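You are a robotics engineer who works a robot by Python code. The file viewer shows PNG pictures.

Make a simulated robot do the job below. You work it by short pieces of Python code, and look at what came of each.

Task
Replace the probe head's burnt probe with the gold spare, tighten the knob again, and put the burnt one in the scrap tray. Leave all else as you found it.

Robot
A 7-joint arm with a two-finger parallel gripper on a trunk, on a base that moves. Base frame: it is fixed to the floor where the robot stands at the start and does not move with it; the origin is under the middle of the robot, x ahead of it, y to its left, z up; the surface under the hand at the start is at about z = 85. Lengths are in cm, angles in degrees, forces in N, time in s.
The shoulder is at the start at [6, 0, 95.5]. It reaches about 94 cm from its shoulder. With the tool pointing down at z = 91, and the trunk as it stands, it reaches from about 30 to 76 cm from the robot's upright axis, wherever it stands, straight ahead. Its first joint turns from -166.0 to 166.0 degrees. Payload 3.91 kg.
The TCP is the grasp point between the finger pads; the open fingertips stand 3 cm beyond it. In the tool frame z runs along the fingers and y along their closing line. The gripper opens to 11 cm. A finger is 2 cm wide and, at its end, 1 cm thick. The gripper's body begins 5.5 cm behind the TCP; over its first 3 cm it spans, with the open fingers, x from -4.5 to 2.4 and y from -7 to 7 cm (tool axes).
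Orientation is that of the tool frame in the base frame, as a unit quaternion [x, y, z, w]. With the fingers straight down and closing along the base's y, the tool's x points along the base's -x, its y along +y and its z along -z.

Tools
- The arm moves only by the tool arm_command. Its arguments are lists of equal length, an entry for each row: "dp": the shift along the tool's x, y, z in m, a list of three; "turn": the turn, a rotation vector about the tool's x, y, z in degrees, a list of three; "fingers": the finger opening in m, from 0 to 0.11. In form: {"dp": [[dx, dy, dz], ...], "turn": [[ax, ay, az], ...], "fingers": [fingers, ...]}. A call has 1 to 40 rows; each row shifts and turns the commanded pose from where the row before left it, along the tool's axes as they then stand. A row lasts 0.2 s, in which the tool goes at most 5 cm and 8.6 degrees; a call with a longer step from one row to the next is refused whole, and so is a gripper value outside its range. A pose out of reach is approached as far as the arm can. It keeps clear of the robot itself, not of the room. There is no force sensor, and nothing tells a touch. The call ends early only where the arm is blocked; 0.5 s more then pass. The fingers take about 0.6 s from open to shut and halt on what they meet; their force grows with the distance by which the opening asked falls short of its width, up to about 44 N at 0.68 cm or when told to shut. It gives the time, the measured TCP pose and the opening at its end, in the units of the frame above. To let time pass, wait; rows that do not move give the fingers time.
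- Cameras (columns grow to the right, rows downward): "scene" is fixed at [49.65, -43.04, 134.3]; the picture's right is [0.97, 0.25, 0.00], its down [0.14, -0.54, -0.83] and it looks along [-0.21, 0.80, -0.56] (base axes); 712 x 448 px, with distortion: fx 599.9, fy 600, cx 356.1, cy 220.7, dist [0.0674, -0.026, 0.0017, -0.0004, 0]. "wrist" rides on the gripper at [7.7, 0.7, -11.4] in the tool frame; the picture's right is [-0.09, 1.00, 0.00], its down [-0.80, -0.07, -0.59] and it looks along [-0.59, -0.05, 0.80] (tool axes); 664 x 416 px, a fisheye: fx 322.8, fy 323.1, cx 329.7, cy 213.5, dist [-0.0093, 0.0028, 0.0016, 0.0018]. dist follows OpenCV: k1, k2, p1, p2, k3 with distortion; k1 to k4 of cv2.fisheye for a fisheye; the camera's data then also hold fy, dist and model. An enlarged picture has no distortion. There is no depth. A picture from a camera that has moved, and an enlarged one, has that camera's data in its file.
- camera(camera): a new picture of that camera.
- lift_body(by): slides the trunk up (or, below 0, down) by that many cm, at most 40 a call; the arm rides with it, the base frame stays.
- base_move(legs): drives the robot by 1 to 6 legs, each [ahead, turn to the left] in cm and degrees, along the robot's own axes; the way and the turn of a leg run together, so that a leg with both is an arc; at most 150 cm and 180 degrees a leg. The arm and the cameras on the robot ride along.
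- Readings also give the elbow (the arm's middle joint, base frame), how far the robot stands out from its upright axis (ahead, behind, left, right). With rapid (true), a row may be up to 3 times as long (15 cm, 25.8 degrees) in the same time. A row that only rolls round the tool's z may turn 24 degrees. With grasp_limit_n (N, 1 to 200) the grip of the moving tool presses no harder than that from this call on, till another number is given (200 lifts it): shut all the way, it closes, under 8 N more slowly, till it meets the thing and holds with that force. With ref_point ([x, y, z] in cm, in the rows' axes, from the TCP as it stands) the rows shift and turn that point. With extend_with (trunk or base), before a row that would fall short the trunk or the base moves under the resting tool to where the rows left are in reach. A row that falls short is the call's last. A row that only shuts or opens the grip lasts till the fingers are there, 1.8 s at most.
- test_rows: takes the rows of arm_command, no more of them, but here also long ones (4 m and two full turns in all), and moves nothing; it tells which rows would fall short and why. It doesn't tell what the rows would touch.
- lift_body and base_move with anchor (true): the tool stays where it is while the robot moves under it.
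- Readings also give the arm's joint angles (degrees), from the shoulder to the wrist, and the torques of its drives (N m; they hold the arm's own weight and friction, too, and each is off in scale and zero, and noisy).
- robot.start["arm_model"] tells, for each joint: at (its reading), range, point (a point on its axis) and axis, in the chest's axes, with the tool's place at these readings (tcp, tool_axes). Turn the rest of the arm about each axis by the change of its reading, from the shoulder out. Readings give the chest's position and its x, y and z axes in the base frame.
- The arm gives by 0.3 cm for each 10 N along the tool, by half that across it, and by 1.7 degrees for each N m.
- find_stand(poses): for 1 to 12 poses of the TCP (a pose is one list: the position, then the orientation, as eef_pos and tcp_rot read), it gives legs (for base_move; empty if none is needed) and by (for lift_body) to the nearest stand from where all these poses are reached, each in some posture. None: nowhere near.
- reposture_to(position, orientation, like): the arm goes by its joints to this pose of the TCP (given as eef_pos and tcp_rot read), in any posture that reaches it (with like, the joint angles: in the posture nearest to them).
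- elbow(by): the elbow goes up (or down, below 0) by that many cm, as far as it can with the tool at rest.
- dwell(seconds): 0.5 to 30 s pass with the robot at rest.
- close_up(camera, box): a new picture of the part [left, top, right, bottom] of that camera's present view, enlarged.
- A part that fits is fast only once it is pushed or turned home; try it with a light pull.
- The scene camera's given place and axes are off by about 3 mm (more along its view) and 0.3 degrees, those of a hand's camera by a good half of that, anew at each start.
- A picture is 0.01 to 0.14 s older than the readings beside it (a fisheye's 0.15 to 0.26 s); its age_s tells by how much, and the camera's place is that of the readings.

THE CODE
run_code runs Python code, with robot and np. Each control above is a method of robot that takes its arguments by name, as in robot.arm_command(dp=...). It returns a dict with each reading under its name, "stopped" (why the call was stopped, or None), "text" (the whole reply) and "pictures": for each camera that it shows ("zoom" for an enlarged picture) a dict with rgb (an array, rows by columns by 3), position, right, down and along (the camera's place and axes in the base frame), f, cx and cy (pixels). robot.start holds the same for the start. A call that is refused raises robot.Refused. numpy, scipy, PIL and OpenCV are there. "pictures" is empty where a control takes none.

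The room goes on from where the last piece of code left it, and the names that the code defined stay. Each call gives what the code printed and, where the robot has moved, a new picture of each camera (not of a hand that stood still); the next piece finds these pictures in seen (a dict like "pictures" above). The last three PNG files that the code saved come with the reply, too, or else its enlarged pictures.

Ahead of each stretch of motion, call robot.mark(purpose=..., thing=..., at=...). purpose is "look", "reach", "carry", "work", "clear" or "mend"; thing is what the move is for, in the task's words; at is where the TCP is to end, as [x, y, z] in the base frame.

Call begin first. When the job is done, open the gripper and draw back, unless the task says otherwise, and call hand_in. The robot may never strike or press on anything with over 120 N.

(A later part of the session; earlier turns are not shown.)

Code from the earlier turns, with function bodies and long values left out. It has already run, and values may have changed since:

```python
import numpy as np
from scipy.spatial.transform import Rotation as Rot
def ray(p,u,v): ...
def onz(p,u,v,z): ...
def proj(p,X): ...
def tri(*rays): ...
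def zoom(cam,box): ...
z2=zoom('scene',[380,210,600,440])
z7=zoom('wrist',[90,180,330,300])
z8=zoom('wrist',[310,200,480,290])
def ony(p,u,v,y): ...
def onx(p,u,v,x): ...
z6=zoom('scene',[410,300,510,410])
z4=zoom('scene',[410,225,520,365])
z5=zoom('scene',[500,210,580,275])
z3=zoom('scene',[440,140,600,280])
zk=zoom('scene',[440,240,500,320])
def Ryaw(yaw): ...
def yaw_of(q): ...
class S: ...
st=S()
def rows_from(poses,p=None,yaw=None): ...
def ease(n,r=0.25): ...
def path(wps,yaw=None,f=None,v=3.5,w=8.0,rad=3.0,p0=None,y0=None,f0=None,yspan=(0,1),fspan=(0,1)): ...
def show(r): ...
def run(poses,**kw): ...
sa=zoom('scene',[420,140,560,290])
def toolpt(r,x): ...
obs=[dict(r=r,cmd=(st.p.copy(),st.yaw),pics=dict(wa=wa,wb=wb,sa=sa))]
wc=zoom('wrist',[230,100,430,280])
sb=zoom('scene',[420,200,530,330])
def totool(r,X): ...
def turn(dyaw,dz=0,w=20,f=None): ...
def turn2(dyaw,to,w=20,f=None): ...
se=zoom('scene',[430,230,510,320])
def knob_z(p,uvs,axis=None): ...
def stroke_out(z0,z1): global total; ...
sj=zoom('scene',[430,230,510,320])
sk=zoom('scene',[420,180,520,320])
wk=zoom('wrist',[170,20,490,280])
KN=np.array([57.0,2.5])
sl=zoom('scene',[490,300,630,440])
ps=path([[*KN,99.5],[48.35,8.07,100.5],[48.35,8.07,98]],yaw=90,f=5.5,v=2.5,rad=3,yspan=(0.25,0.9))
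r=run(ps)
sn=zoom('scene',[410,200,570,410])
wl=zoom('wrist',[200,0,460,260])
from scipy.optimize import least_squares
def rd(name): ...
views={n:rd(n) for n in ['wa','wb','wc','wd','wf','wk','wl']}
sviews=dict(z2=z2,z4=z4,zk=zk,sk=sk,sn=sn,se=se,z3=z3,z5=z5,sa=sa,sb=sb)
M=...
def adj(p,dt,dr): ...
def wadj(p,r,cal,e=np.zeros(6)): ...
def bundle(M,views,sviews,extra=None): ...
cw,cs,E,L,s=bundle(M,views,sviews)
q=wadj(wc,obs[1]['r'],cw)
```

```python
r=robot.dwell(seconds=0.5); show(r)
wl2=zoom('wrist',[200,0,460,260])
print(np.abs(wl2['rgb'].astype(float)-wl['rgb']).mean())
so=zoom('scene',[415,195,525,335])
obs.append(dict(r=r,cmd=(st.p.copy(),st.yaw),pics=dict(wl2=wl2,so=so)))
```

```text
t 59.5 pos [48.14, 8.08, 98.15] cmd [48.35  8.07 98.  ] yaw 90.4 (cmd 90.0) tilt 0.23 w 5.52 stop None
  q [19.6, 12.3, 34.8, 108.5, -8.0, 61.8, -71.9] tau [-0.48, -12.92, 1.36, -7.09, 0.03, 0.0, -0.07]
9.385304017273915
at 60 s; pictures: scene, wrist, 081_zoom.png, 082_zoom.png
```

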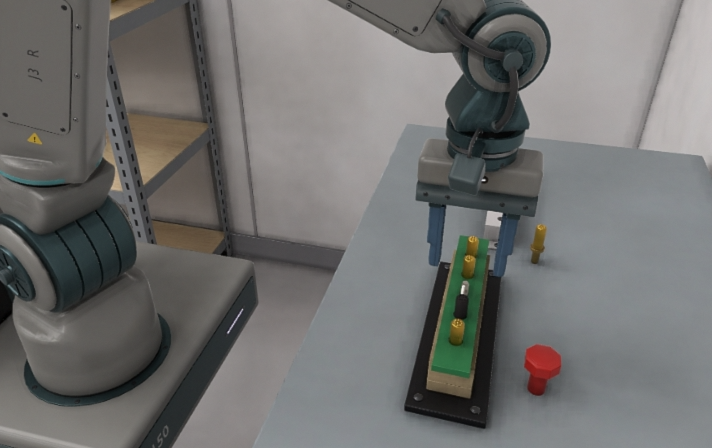

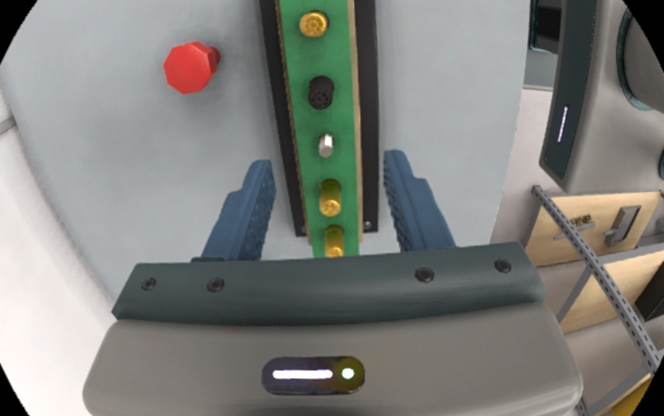

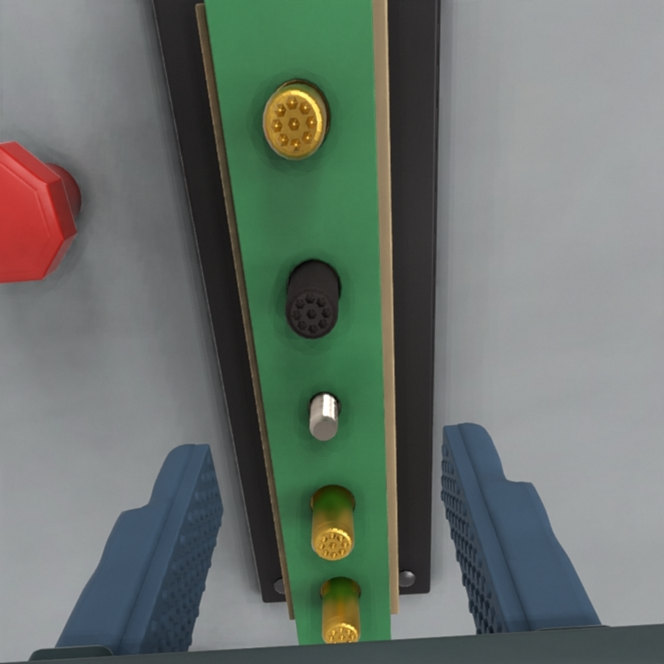

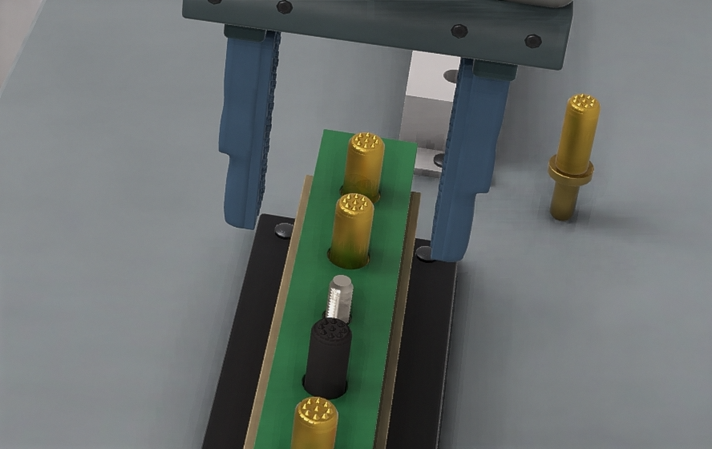

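```python
views['wl2']=(wl2,r); views.pop('wl'); sviews['so']=so
for n in M: M[n].pop('wl',None)
M['P1'].update(wl2=(294.5,124),so=(317,410)); M['P2'].update(wl2=(311.5,314.5),so=(331,329)); M['P3'].update(wl2=(334,546),so=(355,203))
M['P4'].update(wl2=(342,636),so=(367,141)); M['ST'].update(wl2=(324,428.5),so=(342,282)); M['S2'].update(wl2=(407,578),so=(285,231))
stale={5.5,7.1,11.4,18.1,52.2}
def bundle(M,views,sviews,groups=()):
    names=list(M); pid={}
    for n,(p,r) in views.items(): pid.setdefault(r['time_s'],len(pid))
    sig=np.array([[.15,.15,.3,.2,.2,2.] if t in stale else [.07]*3+[.12]*3 for t in pid])
    X0=[tri(*[ray(views[v][0] if v in views else sviews[v],*uv) for v,uv in M[n].items()])[0] for n in names]
    def un(x): return x[:6],x[6:12],x[12:12+6*len(pid)].reshape(-1,6),x[12+6*len(pid):].reshape(-1,3)
    def res(x):
        cw,cs,E,X=un(x); out=list(cw/np.array([.2]*3+[.2]*3))+list(cs/np.array([.3,.35,.35,.3,.3,.3]))+list((E/sig).ravel())
        C={v:wadj(p,r,cw,E[pid[r['time_s']]]) for v,(p,r) in views.items()}; C.update({v:adj(p,cs[:3],cs[3:]) for v,p in sviews.items()})
        for n,x_ in zip(names,X):
            for v,uv in M[n].items(): out+=list((proj(C[v],x_)[0]-uv)/1.2)
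        for g in groups:
            z=np.array([X[names.index(n)][2] for n in g]); out+=list((z-z.mean())/0.02)
        q=wadj(wc,obs[1]['r'],cw)
        F=np.mean([totool(obs[1]['r'],onz(q,*uv,obs[1]['r']['eef_pos'][2]-2.95)) for uv in [(160,243),(181,346),(486,217),(484,320)]],0)
        out+=list(F[:2]/0.06)
        return np.array(out)
    s=least_squares(res,np.r_[np.zeros(12+6*len(pid)),np.ravel(X0)])
    cw,cs,E,X=un(s.x); return cw,cs,{t:E[i] for t,i in pid.items()},dict(zip(names,X)),s
G=[['P1','P2','P3','P4'],['S1','S2','S3','S4']]
cw,cs,E,L,s=bundle(M,views,sviews,G)
print(cw,cs,np.sqrt(np.mean(s.fun**2)));
for t,e in E.items():print(t,e)
for n,x in L.items():print(n,x)
def SC(p): return adj(p,cs[:3],cs[3:])
def WC(p,r): return wadj(p,r,cw)
for x in [(1,2.89,3),(1,-2.89,3),(1,3.76,3),(1,-3.76,3)]: print(x,proj(SC(so),toolpt(r,x)))
print('spare foot',onz(SC(z5),321,358,85), 'plate',tri(ray(SC(z6),239,267),ray(WC(z7,robot.start),104,375)),tri(ray(SC(z6),397,295),ray(wadj(wk,views['wk'][1],cw,E[52.2]),592,241)))
```

```text
[ 0.27  0.15  0.15  0.19  0.01 -0.03] [ 0.02  0.08 -0.   -0.09  0.01  0.08] 0.4684522135335719
5.5 [0.   0.02 0.1  0.01 0.02 0.03]
7.1 [-0.06  0.03  0.13  0.01  0.01  0.68]
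11.4 [ 0.1   0.06 -0.05 -0.06 -0.01 -3.22]
18.1 [0.01 0.   0.01 0.02 0.04 3.75]
52.2 [-0.    0.04 -0.08  0.07  0.01  0.03]
0.0 [ 0.01  0.01  0.02 -0.   -0.04  0.  ]
59.5 [-0.02 -0.04 -0.03 -0.02 -0.   -0.  ]
P1 [48.21  0.93 93.45]
P2 [48.23  4.71 93.46]
P3 [48.24 11.49 93.45]
P4 [48.29 15.27 93.46]
ST [48.26  8.07 92.69]
S1 [45.36 -2.7  86.03]
S2 [45.46 18.88 86.03]
S3 [51.1  18.9  86.03]
S4 [51.   -2.69 86.03]
RS [51.32 26.26 85.31]
(1, 2.89, 3) [[253.35 227.71]]
(1, -2.89, 3) [[433.44 256.06]]
(1, 3.76, 3) [[226.83 223.53]]
(1, -3.76, 3) [[461.15 260.42]]
spare foot [56.35 24.2  85.  ] plate (array([46.25, -2.75, 90.85]), [0.14933866347494823, 0.14933866347495287]) (array([50.  , -2.83, 91.13]), [0.002356784925597698, 0.00235678492560313])
at 60 s; pictures: none, as the robot has not moved
```

```python
q=WC(wl2,r)
Lp=[totool(r,onz(q,*uv,90.95)) for uv in [(205,0),(298,645)]]; Rp=[totool(r,onz(q,*uv,90.95)) for uv in [(372,0),(390,638)]]
print(Lp,Rp)
a=(Lp[0]+Rp[0])/2;b=(Lp[1]+Rp[1])/2; print(a,b,np.degrees(np.arctan2(a[1]-b[1],a[0]-b[0])))
print([onz(q,*uv,90.95) for uv in [(205,0),(298,645),(372,0),(390,638)]])
```

```text
[array([ 9.37, -1.84,  7.22]), array([-9.95, -2.15,  7.17])] [array([9.04, 1.75, 7.23]), array([-9.9 ,  1.46,  7.18])]
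[ 9.2  -0.04  7.23] [-9.93 -0.35  7.17] 0.9095210172954887
[array([50.02, -1.29, 90.95]), array([50.2 , 18.03, 90.95]), array([46.43, -0.99, 90.95]), array([46.59, 17.95, 90.95])]
at 60 s; pictures: none, as the robot has not moved
```

```python
PL=np.array([48.5,8.1])
robot.mark(purpose='reach',thing='retaining plate',at=[*PL,93.35])
ps=path([[*PL,93.35]],yaw=89.3,f=5.0,v=1.6); ps.append(ps[-1])
r=run(ps)
sp=zoom('scene',[425,255,505,335]); wm=zoom('wrist',[200,0,460,260])
obs.append(dict(r=r,cmd=(st.p.copy(),st.yaw),pics=dict(sp=sp,wm=wm)))
```

```text
t 60.9 pos [48.22, 8.16, 93.34] cmd [48.5   8.1  93.35] yaw 89.4 (cmd 89.3) tilt 0.11 w 5.02 stop None
  q [18.0, 15.7, 33.7, 112.6, -10.7, 54.5, -68.5] tau [-0.32, -13.76, 1.53, -6.76, 0.05, -0.01, -0.08]
at 61 s; pictures: scene, wrist, 085_zoom.png, 086_zoom.png
```

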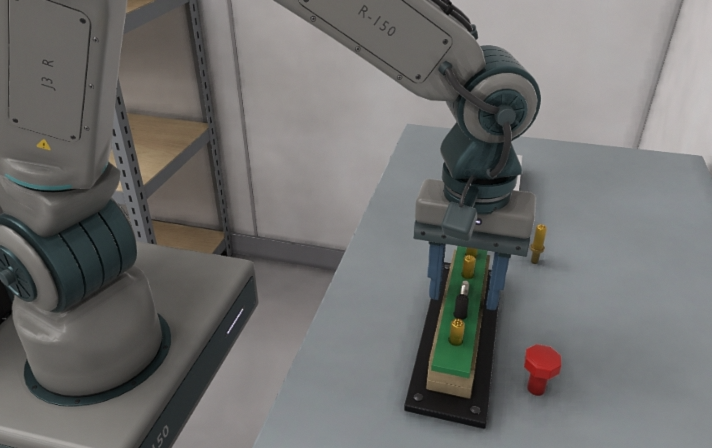

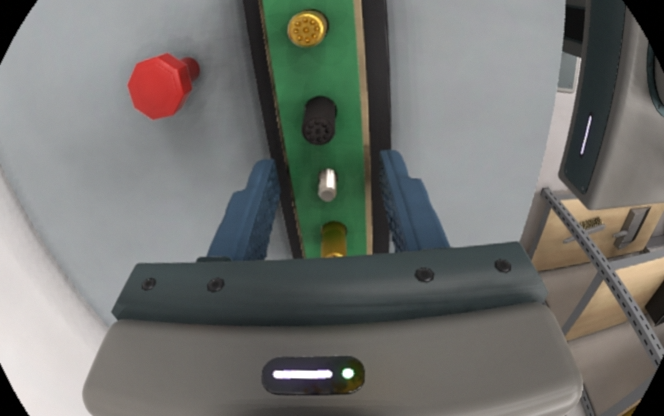

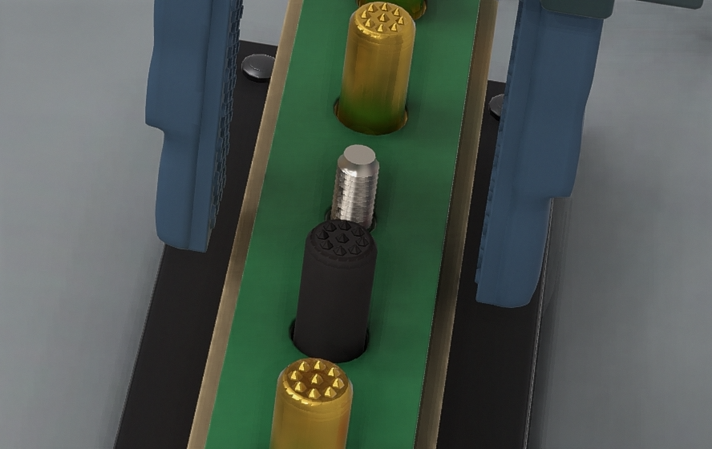

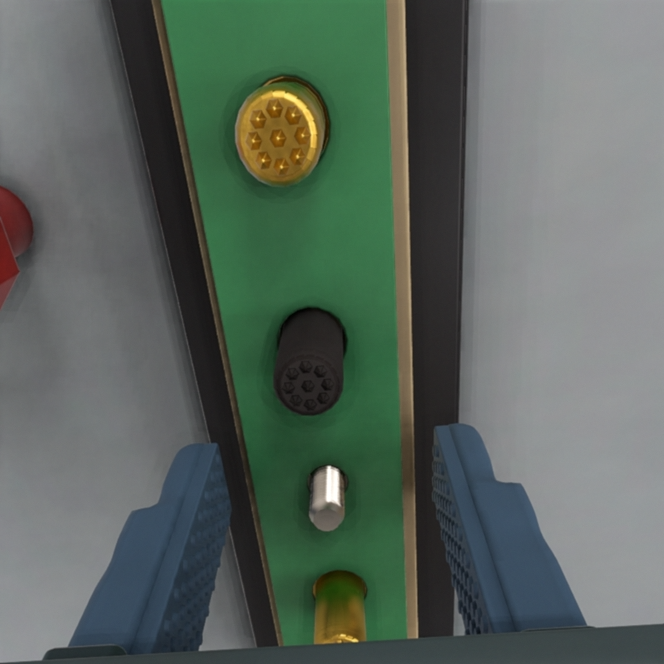

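```python
q=WC(wm,r)
Lp=[totool(r,onz(q,*uv,90.95)) for uv in [(165,0),(282,645)]]; Rp=[totool(r,onz(q,*uv,90.95)) for uv in [(385,0),(405,638)]]
print(Lp,Rp)
a=(Lp[0]+Rp[0])/2;b=(Lp[1]+Rp[1])/2; print(a,b,np.degrees(np.arctan2(a[1]-b[1],a[0]-b[0])))
print('tips',ony(SC(sp),206,250,7.14),ony(SC(sp),477,301,7.14))
for n,uv in dict(P1=(278,138),P2=(308,386),ST=(326,520)).items():
    X,e=tri(ray(q,*uv),ray(SC(sp),*dict(P1=(316,380),P2=(342,238),ST=(359,155))[n])); print(n,X,e[0],totool(r,X))
```

```text
[array([ 9.14, -1.73,  2.38]), array([-5.44, -1.74,  2.4 ])] [array([8.83, 1.82, 2.37]), array([-5.45,  1.88,  2.4 ])]
[8.98 0.04 2.38] [-5.44  0.07  2.4 ] -0.10605679242722459
tips [45.61  7.14 90.53] [50.81  7.14 90.42]
P1 [48.16  0.91 93.47] 0.05510184747715282 [ 7.25 -0.02 -0.14]
P2 [48.17  4.74 93.45] 0.05502782080514374 [ 3.42  0.01 -0.12]
ST [48.2   8.26 92.57] 0.04008487704616527 [-0.09  0.03  0.77]
at 61 s; pictures: none, as the robot has not moved
```

```python
r=run([(st.p.copy(),st.yaw,0.),(st.p.copy(),st.yaw,0.)])
wn=zoom('wrist',[200,0,460,260]); plate_home=dict(cmd=st.p.copy(),yaw=st.yaw,r=r,w=wn)
robot.mark(purpose='carry',thing='retaining plate',at=[*PL,98])
ps=path([[*PL,98]],v=0.8); ps.append(ps[-1])
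r=run(ps)
sq=zoom('scene',[410,200,540,400]); wo=zoom('wrist',[200,0,460,260])
obs.append(dict(r=r,cmd=(st.p.copy(),st.yaw),pics=dict(sq=sq,wo=wo)))
```

```text
t 61.7 pos [48.22, 8.16, 93.35] cmd [48.5   8.1  93.35] yaw 89.4 (cmd 89.3) tilt 0.11 w 3.56 stop None
  q [18.0, 15.8, 33.7, 112.6, -10.7, 54.5, -68.5] tau [-0.19, -13.62, 1.65, -6.55, 0.14, -0.11, -0.1]
t 63.7 pos [48.3, 8.18, 97.99] cmd [48.5  8.1 98. ] yaw 89.4 (cmd 89.3) tilt 0.11 w 3.56 stop None
  q [19.1, 12.2, 34.3, 108.5, -7.8, 61.5, -71.1] tau [-0.18, -12.68, 1.34, -7.21, 0.0, 0.01, -0.07]
at 64 s; pictures: scene, wrist, 089_zoom.png, 091_zoom.png, 092_zoom.png
```

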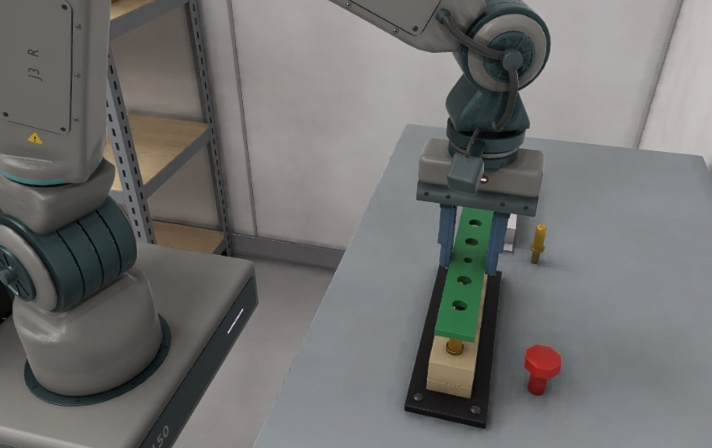

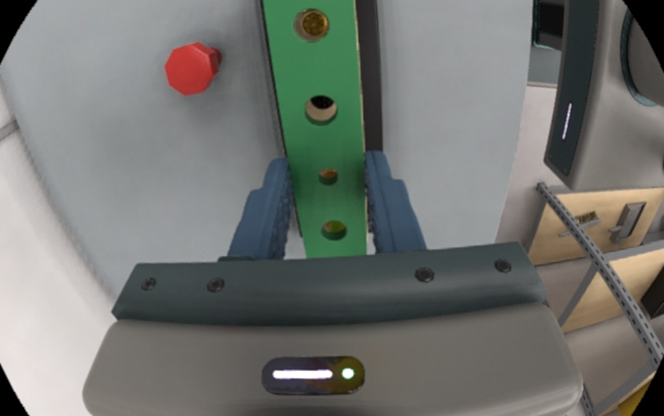

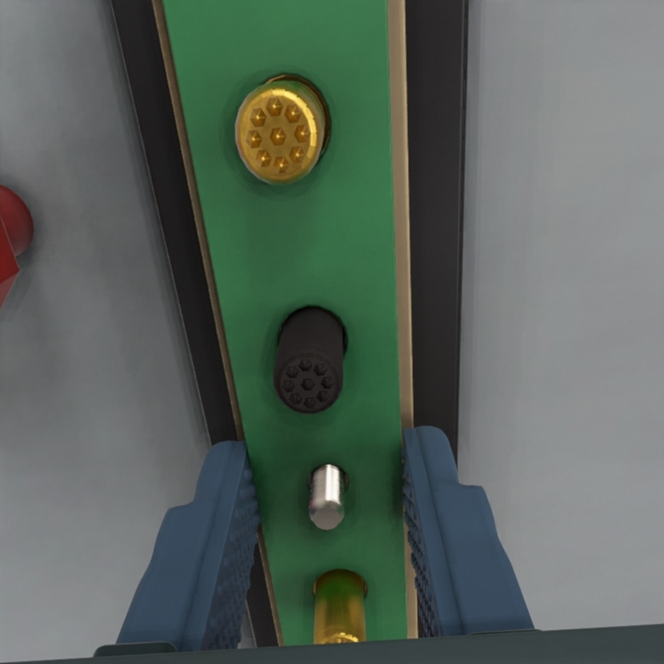

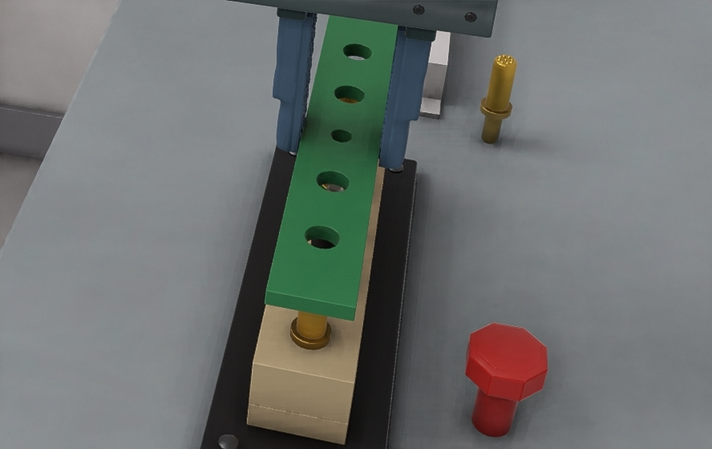

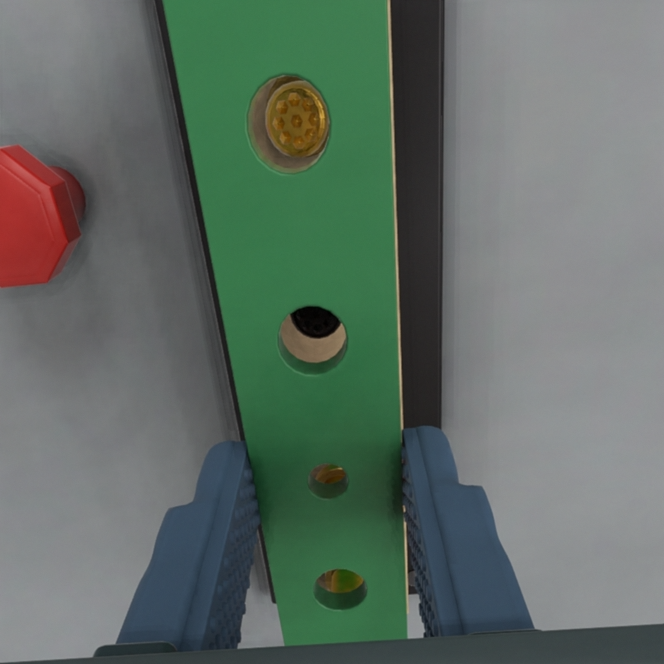

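```python
PP=np.array([63.7,8.1])
robot.mark(purpose='carry',thing='retaining plate',at=[*PP,87.9])
ps=path([[*PP,98.3],[*PP,89.2]],v=3.0,rad=5)
ps+=[(np.array([*PP,z]),st.yaw,0.) for z in (88.6,88.2,88.0,87.9,87.9)]
r=run(ps)
sr=zoom('scene',[540,260,700,430])
```

```text
t 66.7 pos [63.53, 8.13, 88.0] cmd [63.7  8.1 87.9] yaw 89.4 (cmd 89.3) tilt 0.16 w 3.56 stop None
  q [10.8, 40.7, 29.5, 83.6, -21.6, 61.2, -66.3] tau [0.25, -21.51, 3.02, -5.89, 0.02, -0.16, -0.14]
at 67 s; pictures: scene, wrist, 095_zoom.png
```

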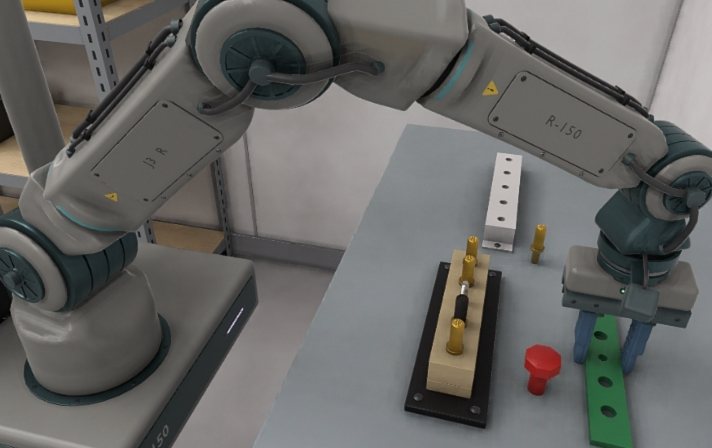

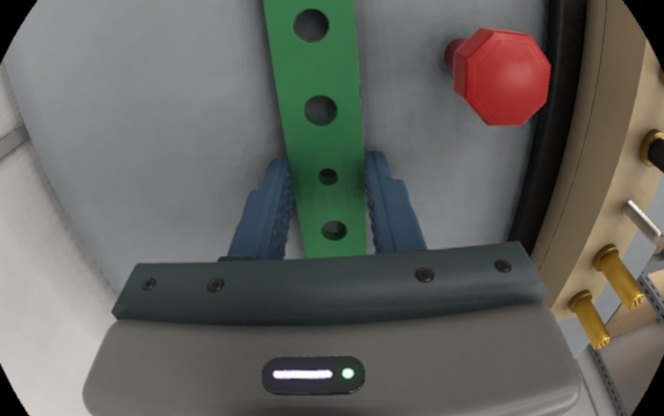

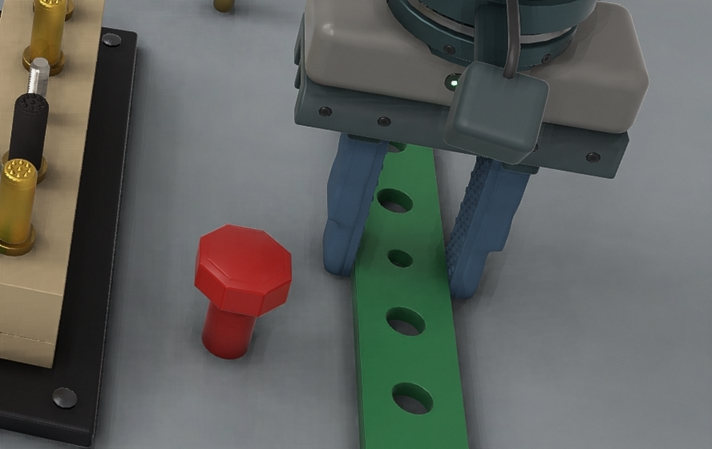

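```python
plate_set=dict(cmd=st.p.copy(),r=r)
robot.mark(purpose='clear',thing='retaining plate',at=[*PP,98])
r=run([(st.p.copy(),st.yaw,4.8)])
B=np.array([48.46,4.68])
robot.mark(purpose='reach',thing='burnt probe',at=[*B,94.0])
ps=path([[*PP,98.5],[*B,100],[*B,97.0]],f=3.2,v=3.2,rad=4,fspan=(0.25,0.8)); ps.append(ps[-1])
r=run(ps)
ss=zoom('scene',[425,250,505,360]); wp=zoom('wrist',[230,40,430,240])
obs.append(dict(r=r,cmd=(st.p.copy(),st.yaw),pics=dict(ss=ss,wp=wp)))
```

```text
t 67.3 pos [63.54, 8.11, 87.99] cmd [63.7  8.1 87.9] yaw 89.4 (cmd 89.3) tilt 0.16 w 4.78 stop None
  q [10.8, 40.7, 29.5, 83.5, -21.6, 61.3, -66.3] tau [-0.46, -20.44, 3.02, -6.11, 0.06, 0.03, -0.11]
t 70.0 pos [48.42, 4.59, 96.95] cmd [48.46  4.68 97.  ] yaw 89.4 (cmd 89.3) tilt 0.11 w 3.26 stop None
  q [23.5, 12.3, 33.8, 110.4, -8.0, 59.9, -75.5] tau [-0.35, -12.46, 1.24, -7.24, -0.02, 0.09, -0.07]
at 70 s; pictures: scene, wrist, 099_zoom.png, 100_zoom.png
```

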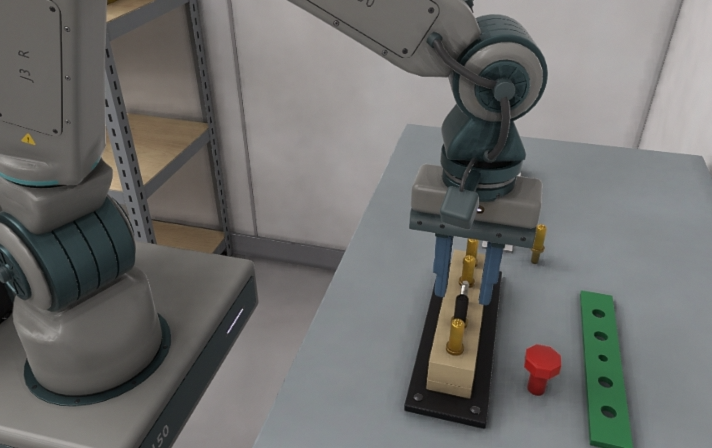

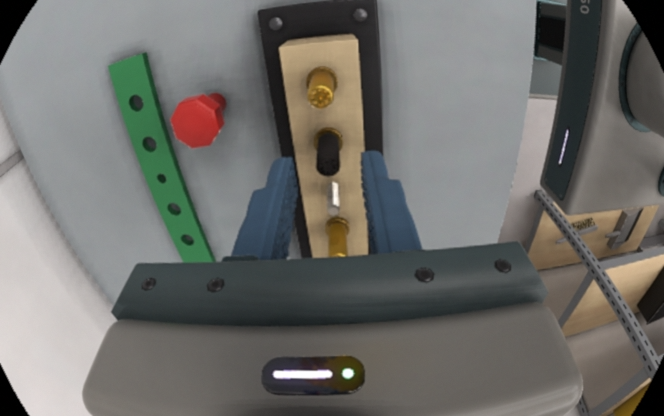

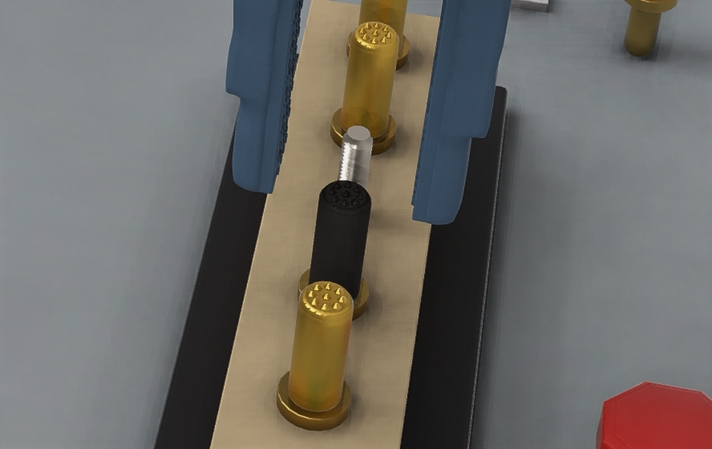

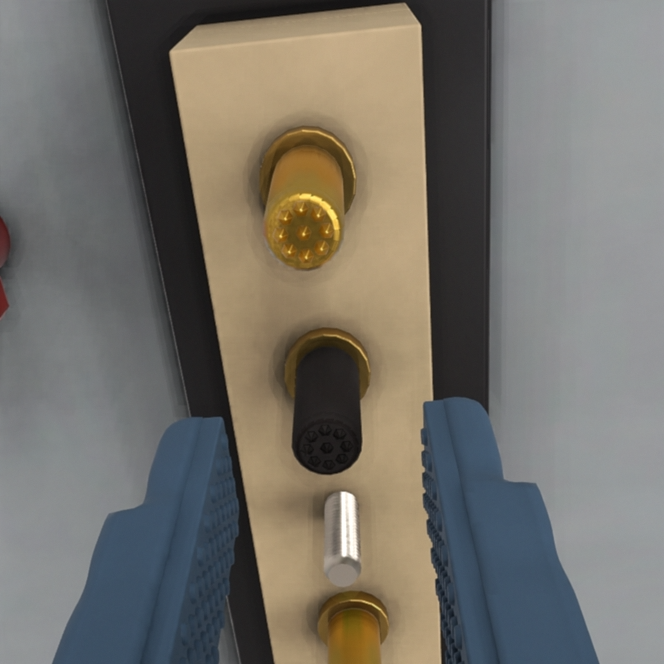

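```python
q=WC(wp,r)
for n,uv,sv in [('P1',(304,233),(328,297)),('P2',(326.5,448),(346,194)),('ST',(343,573),(358,134))]:
    X,e=tri(ray(q,*uv),ray(SC(ss),*sv)); print(n,X,e[0],totool(r,X), totool(r,onz(q,*uv,93.45)))
print('collar2',totool(r,onz(q,327.5,372,90.33)),'collar1',totool(r,onz(q,307.5,180,90.33)))
```

```text
P1 [48.2   0.8  93.59] 0.04857855423723086 [3.79 0.18 3.37] [3.76 0.22 3.51]
P2 [48.21  4.54 93.62] 0.027597757762719003 [0.05 0.21 3.33] [-0.04  0.22  3.5 ]
ST [48.21  7.86 92.87] 0.029869769547982535 [-3.27  0.24  4.08] [-2.84  0.29  3.5 ]
collar2 [0.05 0.24 6.62] collar1 [3.82 0.21 6.63]
at 70 s; pictures: none, as the robot has not moved
```

```python
B=np.array([48.28,4.68])
ps=path([[*B,94.0]],f=2.6,v=1.5); ps.append(ps[-1])
r=run(ps)
wq=zoom('wrist',[260,110,400,250]); st_=zoom('scene',[425,265,505,345])
q=WC(wq,r)
```

```text
t 71.5 pos [48.2, 4.71, 93.98] cmd [48.28  4.68 94.  ] yaw 89.4 (cmd 89.3) tilt 0.11 w 2.58 stop None
  q [22.6, 14.2, 33.3, 113.4, -9.6, 55.1, -74.0] tau [-0.57, -12.64, 1.27, -6.87, -0.04, -0.04, -0.03]
at 72 s; pictures: scene, wrist, 103_zoom.png, 104_zoom.png
```

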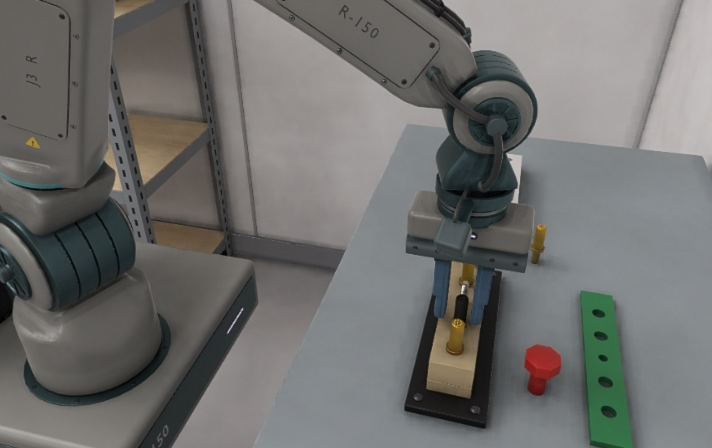

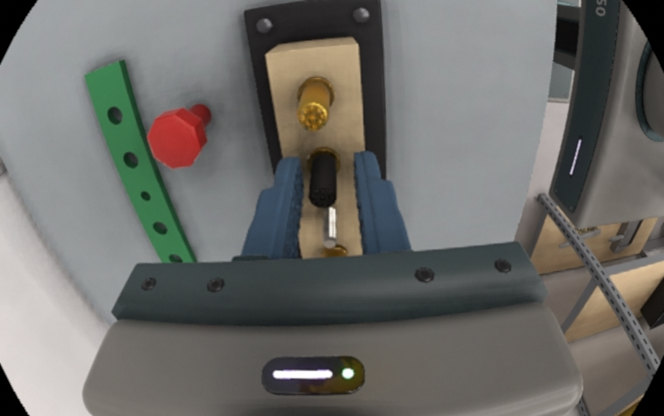

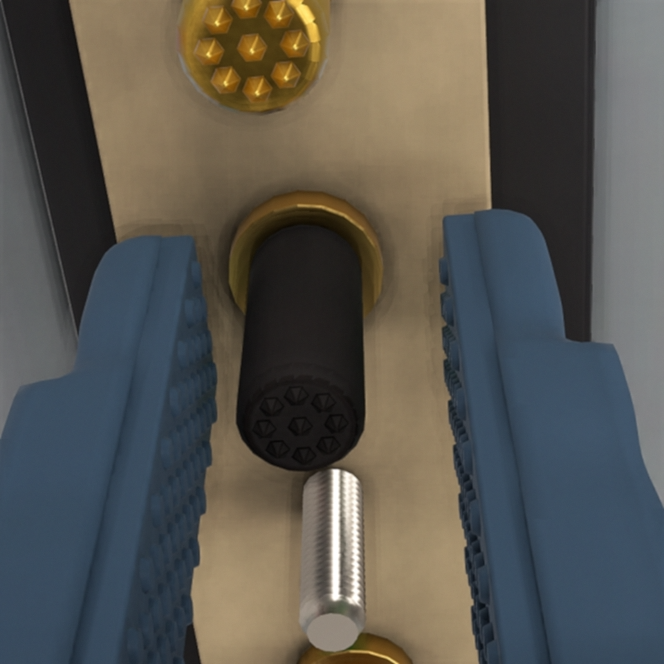

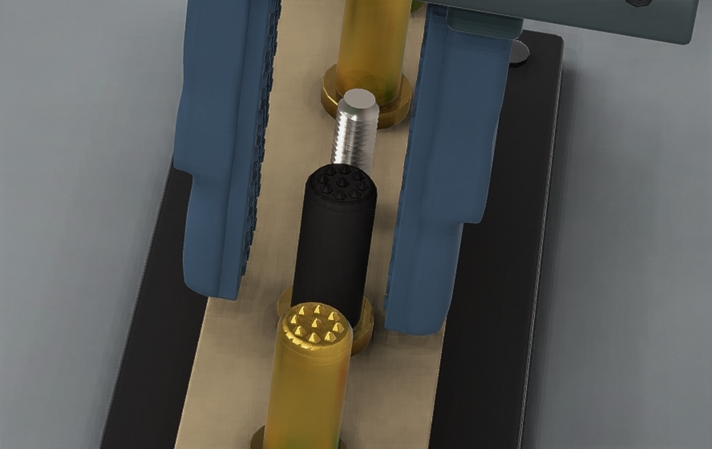

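```python
print(totool(r,onz(q,300,426,93.5)),totool(r,onz(q,306,266,90.33)))
B=np.array([48.38,4.68])
r=run([(np.array([*B,94.0]),st.yaw,1.9),(np.array([*B,94.0]),st.yaw,0.),(np.array([*B,94.0]),st.yaw,0.)])
wr=zoom('wrist',[260,60,400,250]); su=zoom('scene',[425,265,505,345]); probe_home=dict(cmd=st.p.copy(),r=r,w=wr,s=su)
robot.mark(purpose='carry',thing='burnt probe',at=[*B,97.2])
ps=path([[*B,97.2]],v=0.8); ps.append(ps[-1])
r=run(ps)
ws=zoom('wrist',[260,60,400,250]); sv=zoom('scene',[425,255,505,335]); probe_up=dict(cmd=st.p.copy(),r=r,w=ws,s=sv)
```

```text
[ 0.07 -0.1   0.48] [ 0.17 -0.09  3.65]
t 72.4 pos [48.31, 4.47, 94.06] cmd [48.38  4.68 94.  ] yaw 89.4 (cmd 89.3) tilt 0.16 w 1.15 stop None
  q [22.6, 14.4, 33.2, 113.1, -9.7, 55.1, -74.0] tau [-0.38, -13.25, 1.53, -6.21, 0.04, 0.2, -0.07]
t 74.0 pos [48.23, 4.62, 97.25] cmd [48.38  4.68 97.2 ] yaw 89.4 (cmd 89.3) tilt 0.11 w 1.15 stop None
  q [23.3, 11.8, 33.6, 110.4, -7.6, 60.0, -75.8] tau [-0.44, -12.12, 1.25, -7.1, 0.02, -0.01, -0.02]
at 74 s; pictures: scene, wrist, 108_zoom.png, 110_zoom.png, 111_zoom.png
```

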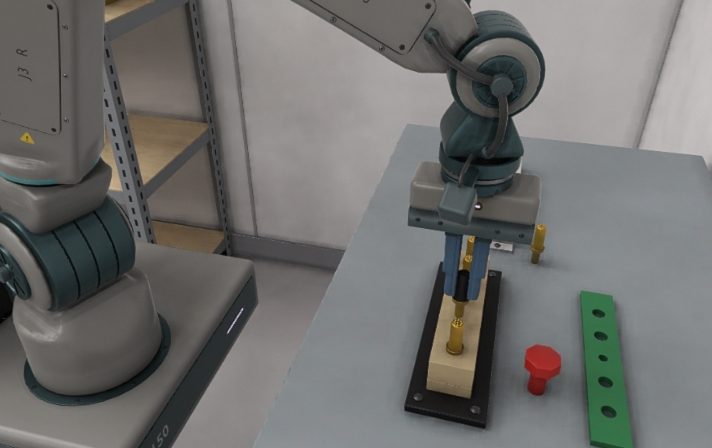

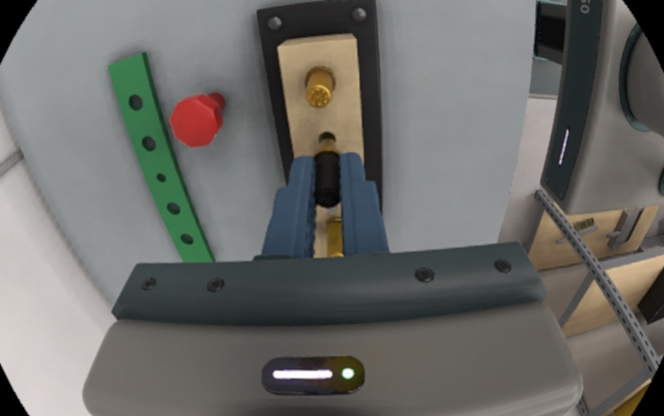

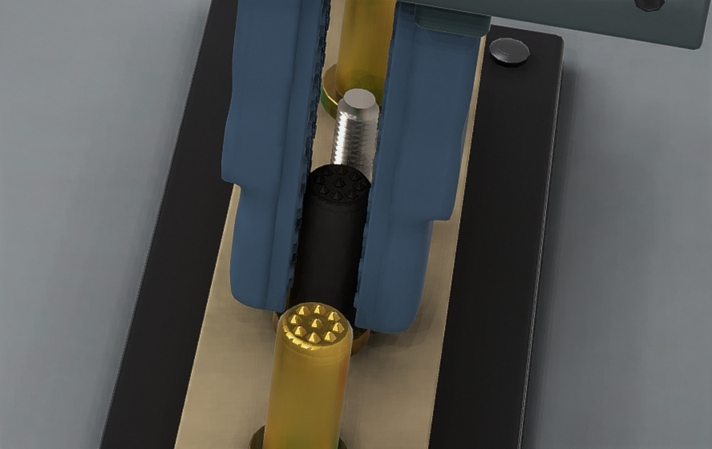

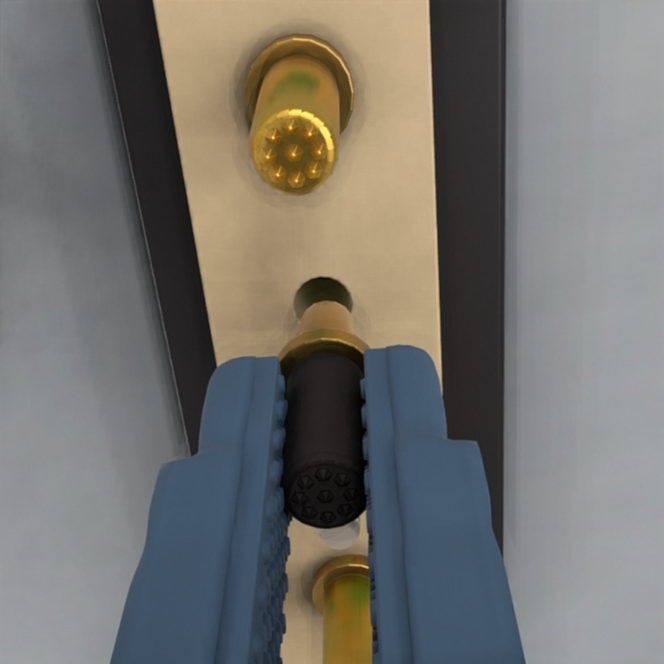

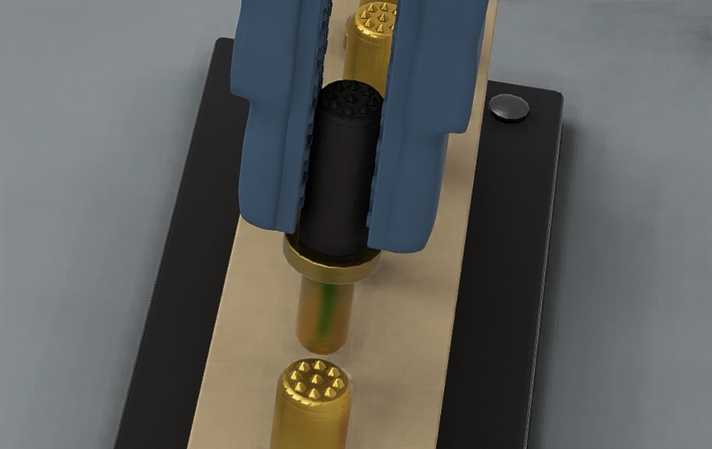

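```python
q=WC(ws,r)
print('top',totool(r,onz(q,324,496,r['eef_pos'][2]-0.5)),'hole',onz(q,323,303,89.93),totool(r,onz(q,323,303,89.93)))
a=onz(SC(z3),334,334,85.25); zr=ony(SC(z3),344,283,a[1]); print(a,zr)
H1=onz(SC(z3),298,253,87.95); print(H1, onz(SC(z3),285.5,253,87.95),onz(SC(z3),311,253,87.95))
RK=H1[:2]+np.array([0.15,-0.02])
robot.mark(purpose='carry',thing='burnt probe',at=[*RK,92.05])
ps=path([[*B,101.8],[*RK,101.5],[*RK,95.2]],v=3.5,rad=3.5); ps+= [ps[-1]]
r=run(ps)
wt=zoom('wrist',[260,60,400,250]); sw=zoom('scene',[470,170,550,260])
```

```text
top [-0.03  0.06  0.5 ] hole [48.26  4.75 89.93] [-0.14 -0.04  7.32]
[53.33 27.13 85.25] [53.36 27.13 87.92]
[51.34 28.9  87.95] [50.82 28.76 87.95] [51.88 29.04 87.95]
t 77.0 pos [51.35, 28.88, 95.23] cmd [51.49 28.88 95.2 ] yaw 89.4 (cmd 89.3) tilt 0.16 w 1.15 stop None
  q [-6.6, 31.4, 37.4, 88.8, -20.2, 66.8, -41.3] tau [-0.64, -18.94, 3.17, -7.23, 0.04, 0.09, -0.09]
at 77 s; pictures: scene, wrist, 114_zoom.png, 115_zoom.png
```

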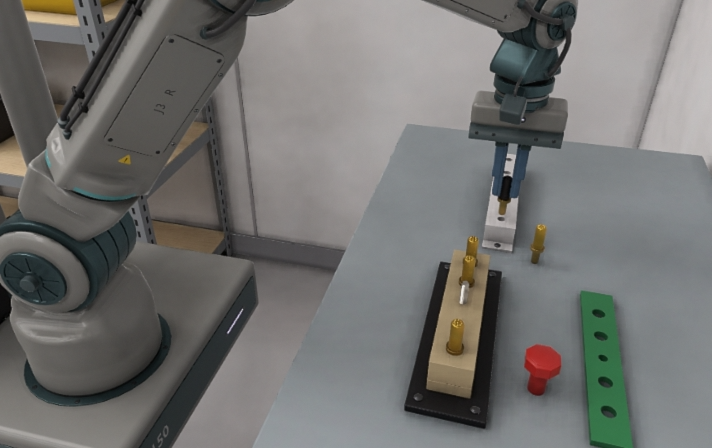

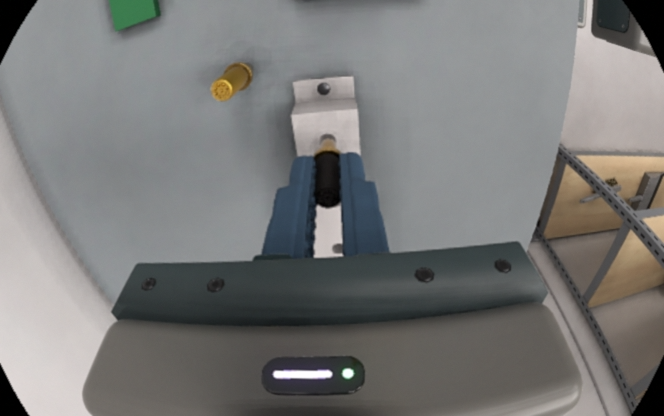

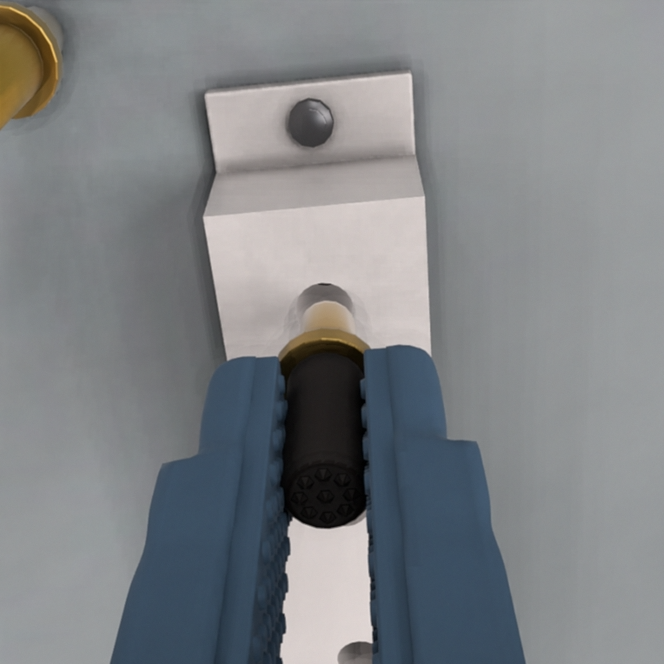

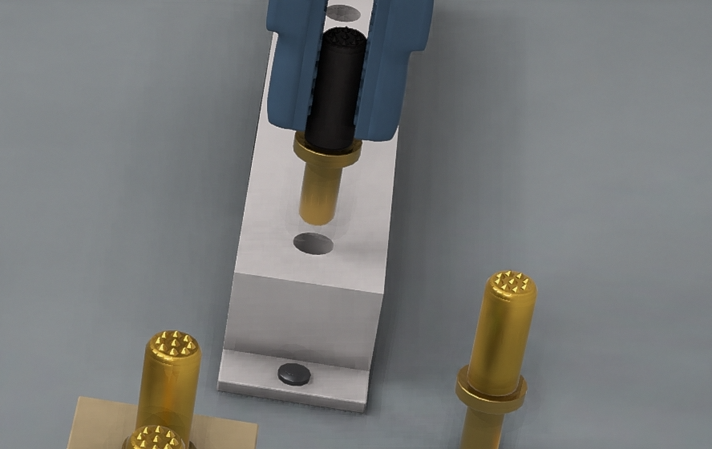

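```python
wu=zoom('wrist',[300,115,356,171]); sx=zoom('scene',[485,190,520,230])
wv=zoom('wrist',[195,45,275,125])
print(wu['f'],sx['f'])
```

```text
2477.0 6750.7
at 77 s; pictures: 117_zoom.png, 118_zoom.png, 119_zoom.png
```

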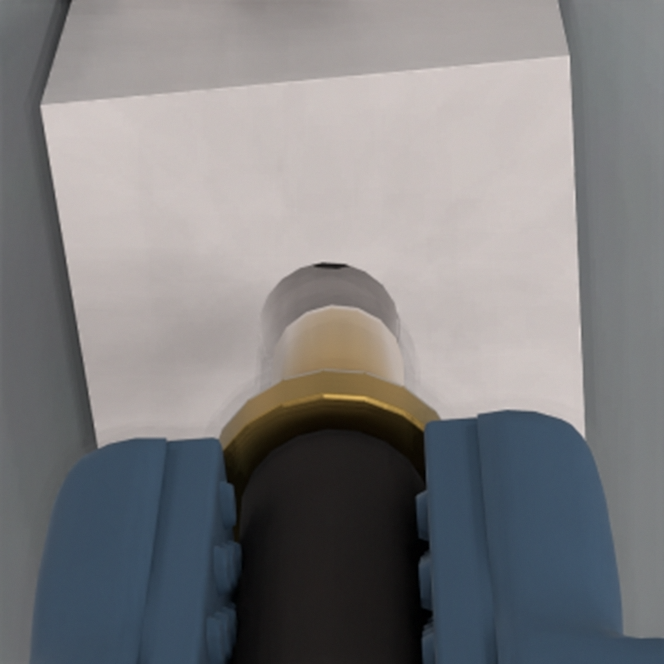

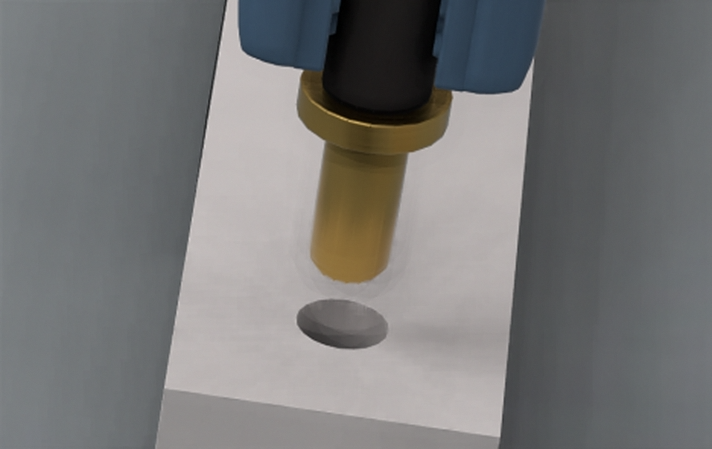

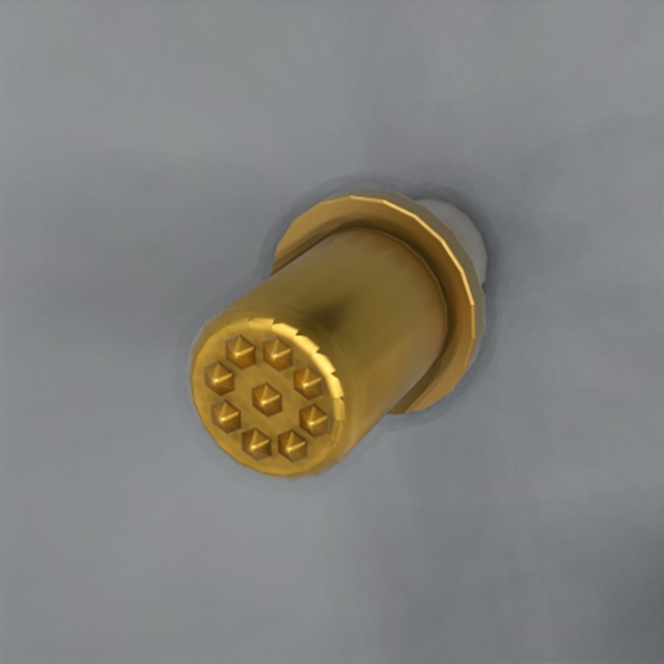

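```python
q=WC(wu,r); s_=SC(sx)
hf,e1=tri(ray(q,329,263),ray(s_,340,348)); tf,e2=tri(ray(q,336,306),ray(s_,347,282))
print(hf,e1,tf,e2)
print('wrist-only', onz(q,329,263,hf[2]),onz(q,336,306,tf[2]),'scene-only',onz(s_,342,323.5,hf[2]),onz(s_,340,348,hf[2]),onz(s_,347,282,tf[2]),onz(s_,350,261,tf[2]))
print('hole sides',onz(q,260,335,hf[2]),onz(q,400,330,hf[2]),'tail sides',onz(q,273,368,tf[2]),onz(q,403,368,tf[2]))
print('tool',totool(r,hf),totool(r,tf))
X,e=tri(ray(WC(wv,r),267,399),ray(SC(sw),511,281)); print('spare top',X,e, onz(WC(wv,r),267,399,X[2]), 'collar',onz(WC(wv,r),372,305,87.3))
```

```text
[51.34 28.45 87.9 ] [0.020536399407543166, 0.02053639940755223] [51.28 28.39 88.9 ] [0.0323108260657013, 0.03231082606568629]
wrist-only [51.31 28.45 87.9 ] [51.25 28.39 88.9 ] scene-only [51.35 29.01 87.9 ] [51.36 28.45 87.9 ] [51.31 28.39 88.9 ] [51.32 28.87 88.9 ]
hole sides [51.93 29.   87.9 ] [50.81 29.06 87.9 ] tail sides [51.78 28.84 88.9 ] [50.79 28.93 88.9 ]
tool [0.41 0.01 7.34] [0.48 0.07 6.33]
spare top [56.26 24.18 90.72] [0.02128932555775589, 0.021289325557756058] [56.29 24.19 90.72] collar [56.38 24.21 87.3 ]
at 77 s; pictures: none, as the robot has not moved
```

```python
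RK=RK+np.array([0.07,0.13])
r=run([(np.array([*RK,z]),st.yaw,0.) for z in (94.8,94.45,94.45,94.45)])
wu2=zoom('wrist',[300,115,356,171]); sx2=zoom('scene',[485,190,520,230])
```

```text
t 78.0 pos [51.3, 29.08, 94.67] cmd [51.56 29.01 94.45] yaw 89.4 (cmd 89.3) tilt 0.11 w 1.15 stop None
  q [-6.8, 31.9, 37.2, 89.2, -20.5, 65.9, -41.0] tau [-0.52, -18.97, 3.17, -6.72, -0.05, -0.07, -0.01]
at 78 s; pictures: scene, wrist, 121_zoom.png, 122_zoom.png
```

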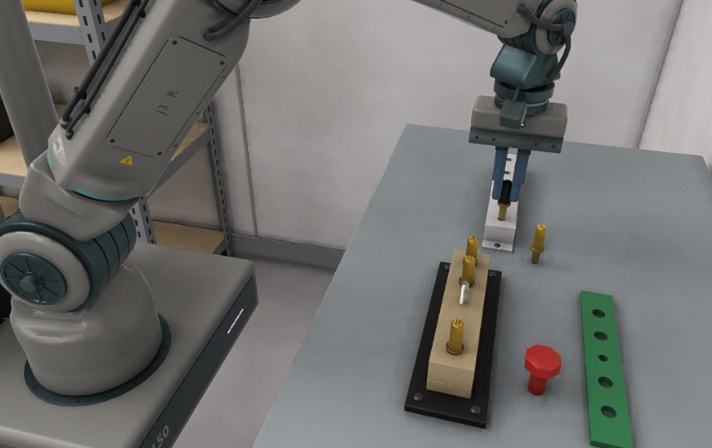

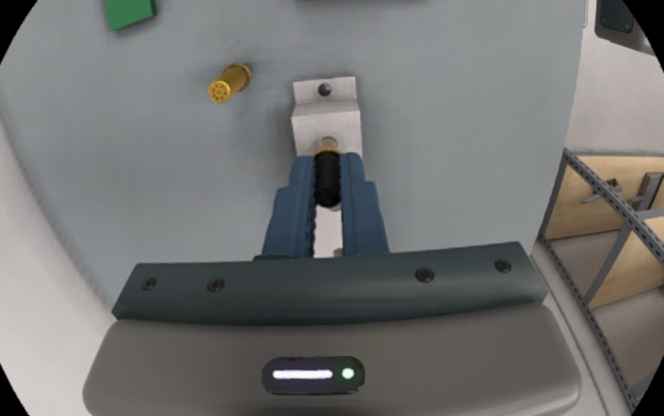

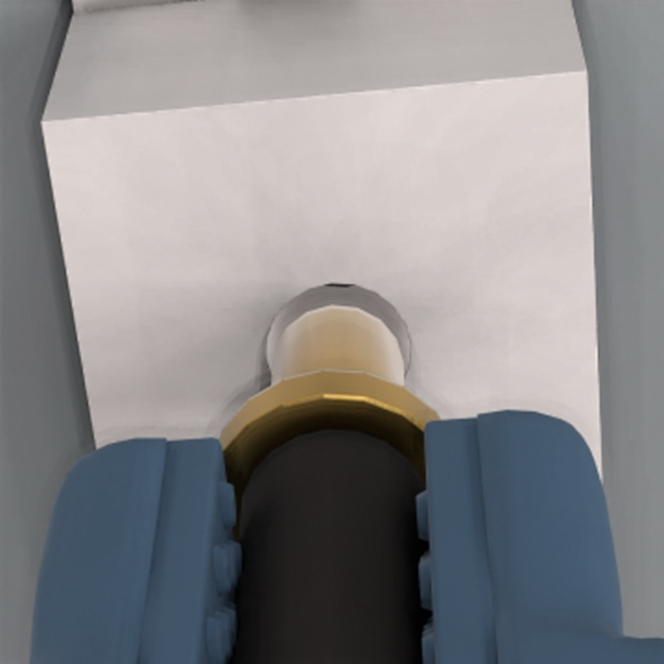

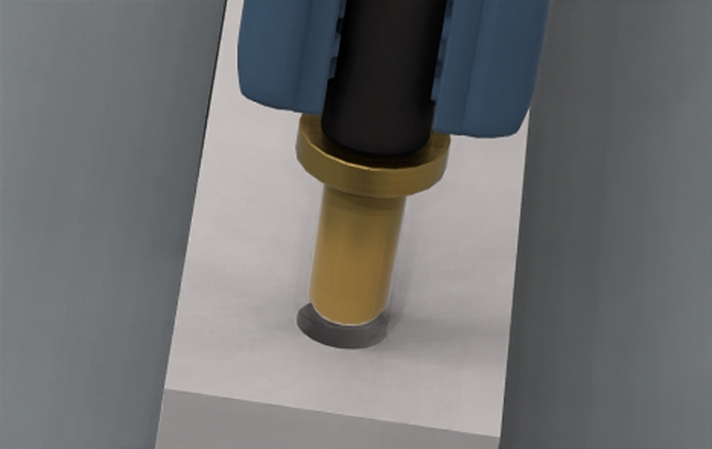

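```python
q=WC(wu2,r); s_=SC(sx2)
hf,e1=tri(ray(q,339,283),ray(s_,340,348)); tf,e2=tri(ray(q,336,306),ray(s_,347,325))
print(hf,tf,hf-tf)
d=(hf-tf)[:2]+np.array([0,0.06]); print(d)
if np.linalg.norm(d)<0.09:
    RK=RK+d*0.7
    r=run([(np.array([*RK,z]),st.yaw,0.) for z in (94.2,93.9,93.5,93.0,92.6,92.3,92.15,92.15)])
    sy=zoom('scene',[485,185,525,235])
```

```text
[51.26 28.4  87.92] [51.29 28.45 88.24] [-0.03 -0.05 -0.31]
[-0.03  0.01]
t 79.8 pos [51.36, 29.07, 92.13] cmd [51.54 29.02 92.15] yaw 89.5 (cmd 89.3) tilt 0.11 w 1.15 stop None
  q [-7.3, 33.3, 36.4, 91.1, -21.5, 62.8, -40.2] tau [-0.33, -19.7, 3.34, -6.64, 0.0, -0.06, -0.05]
at 80 s; pictures: scene, wrist, 125_zoom.png
```

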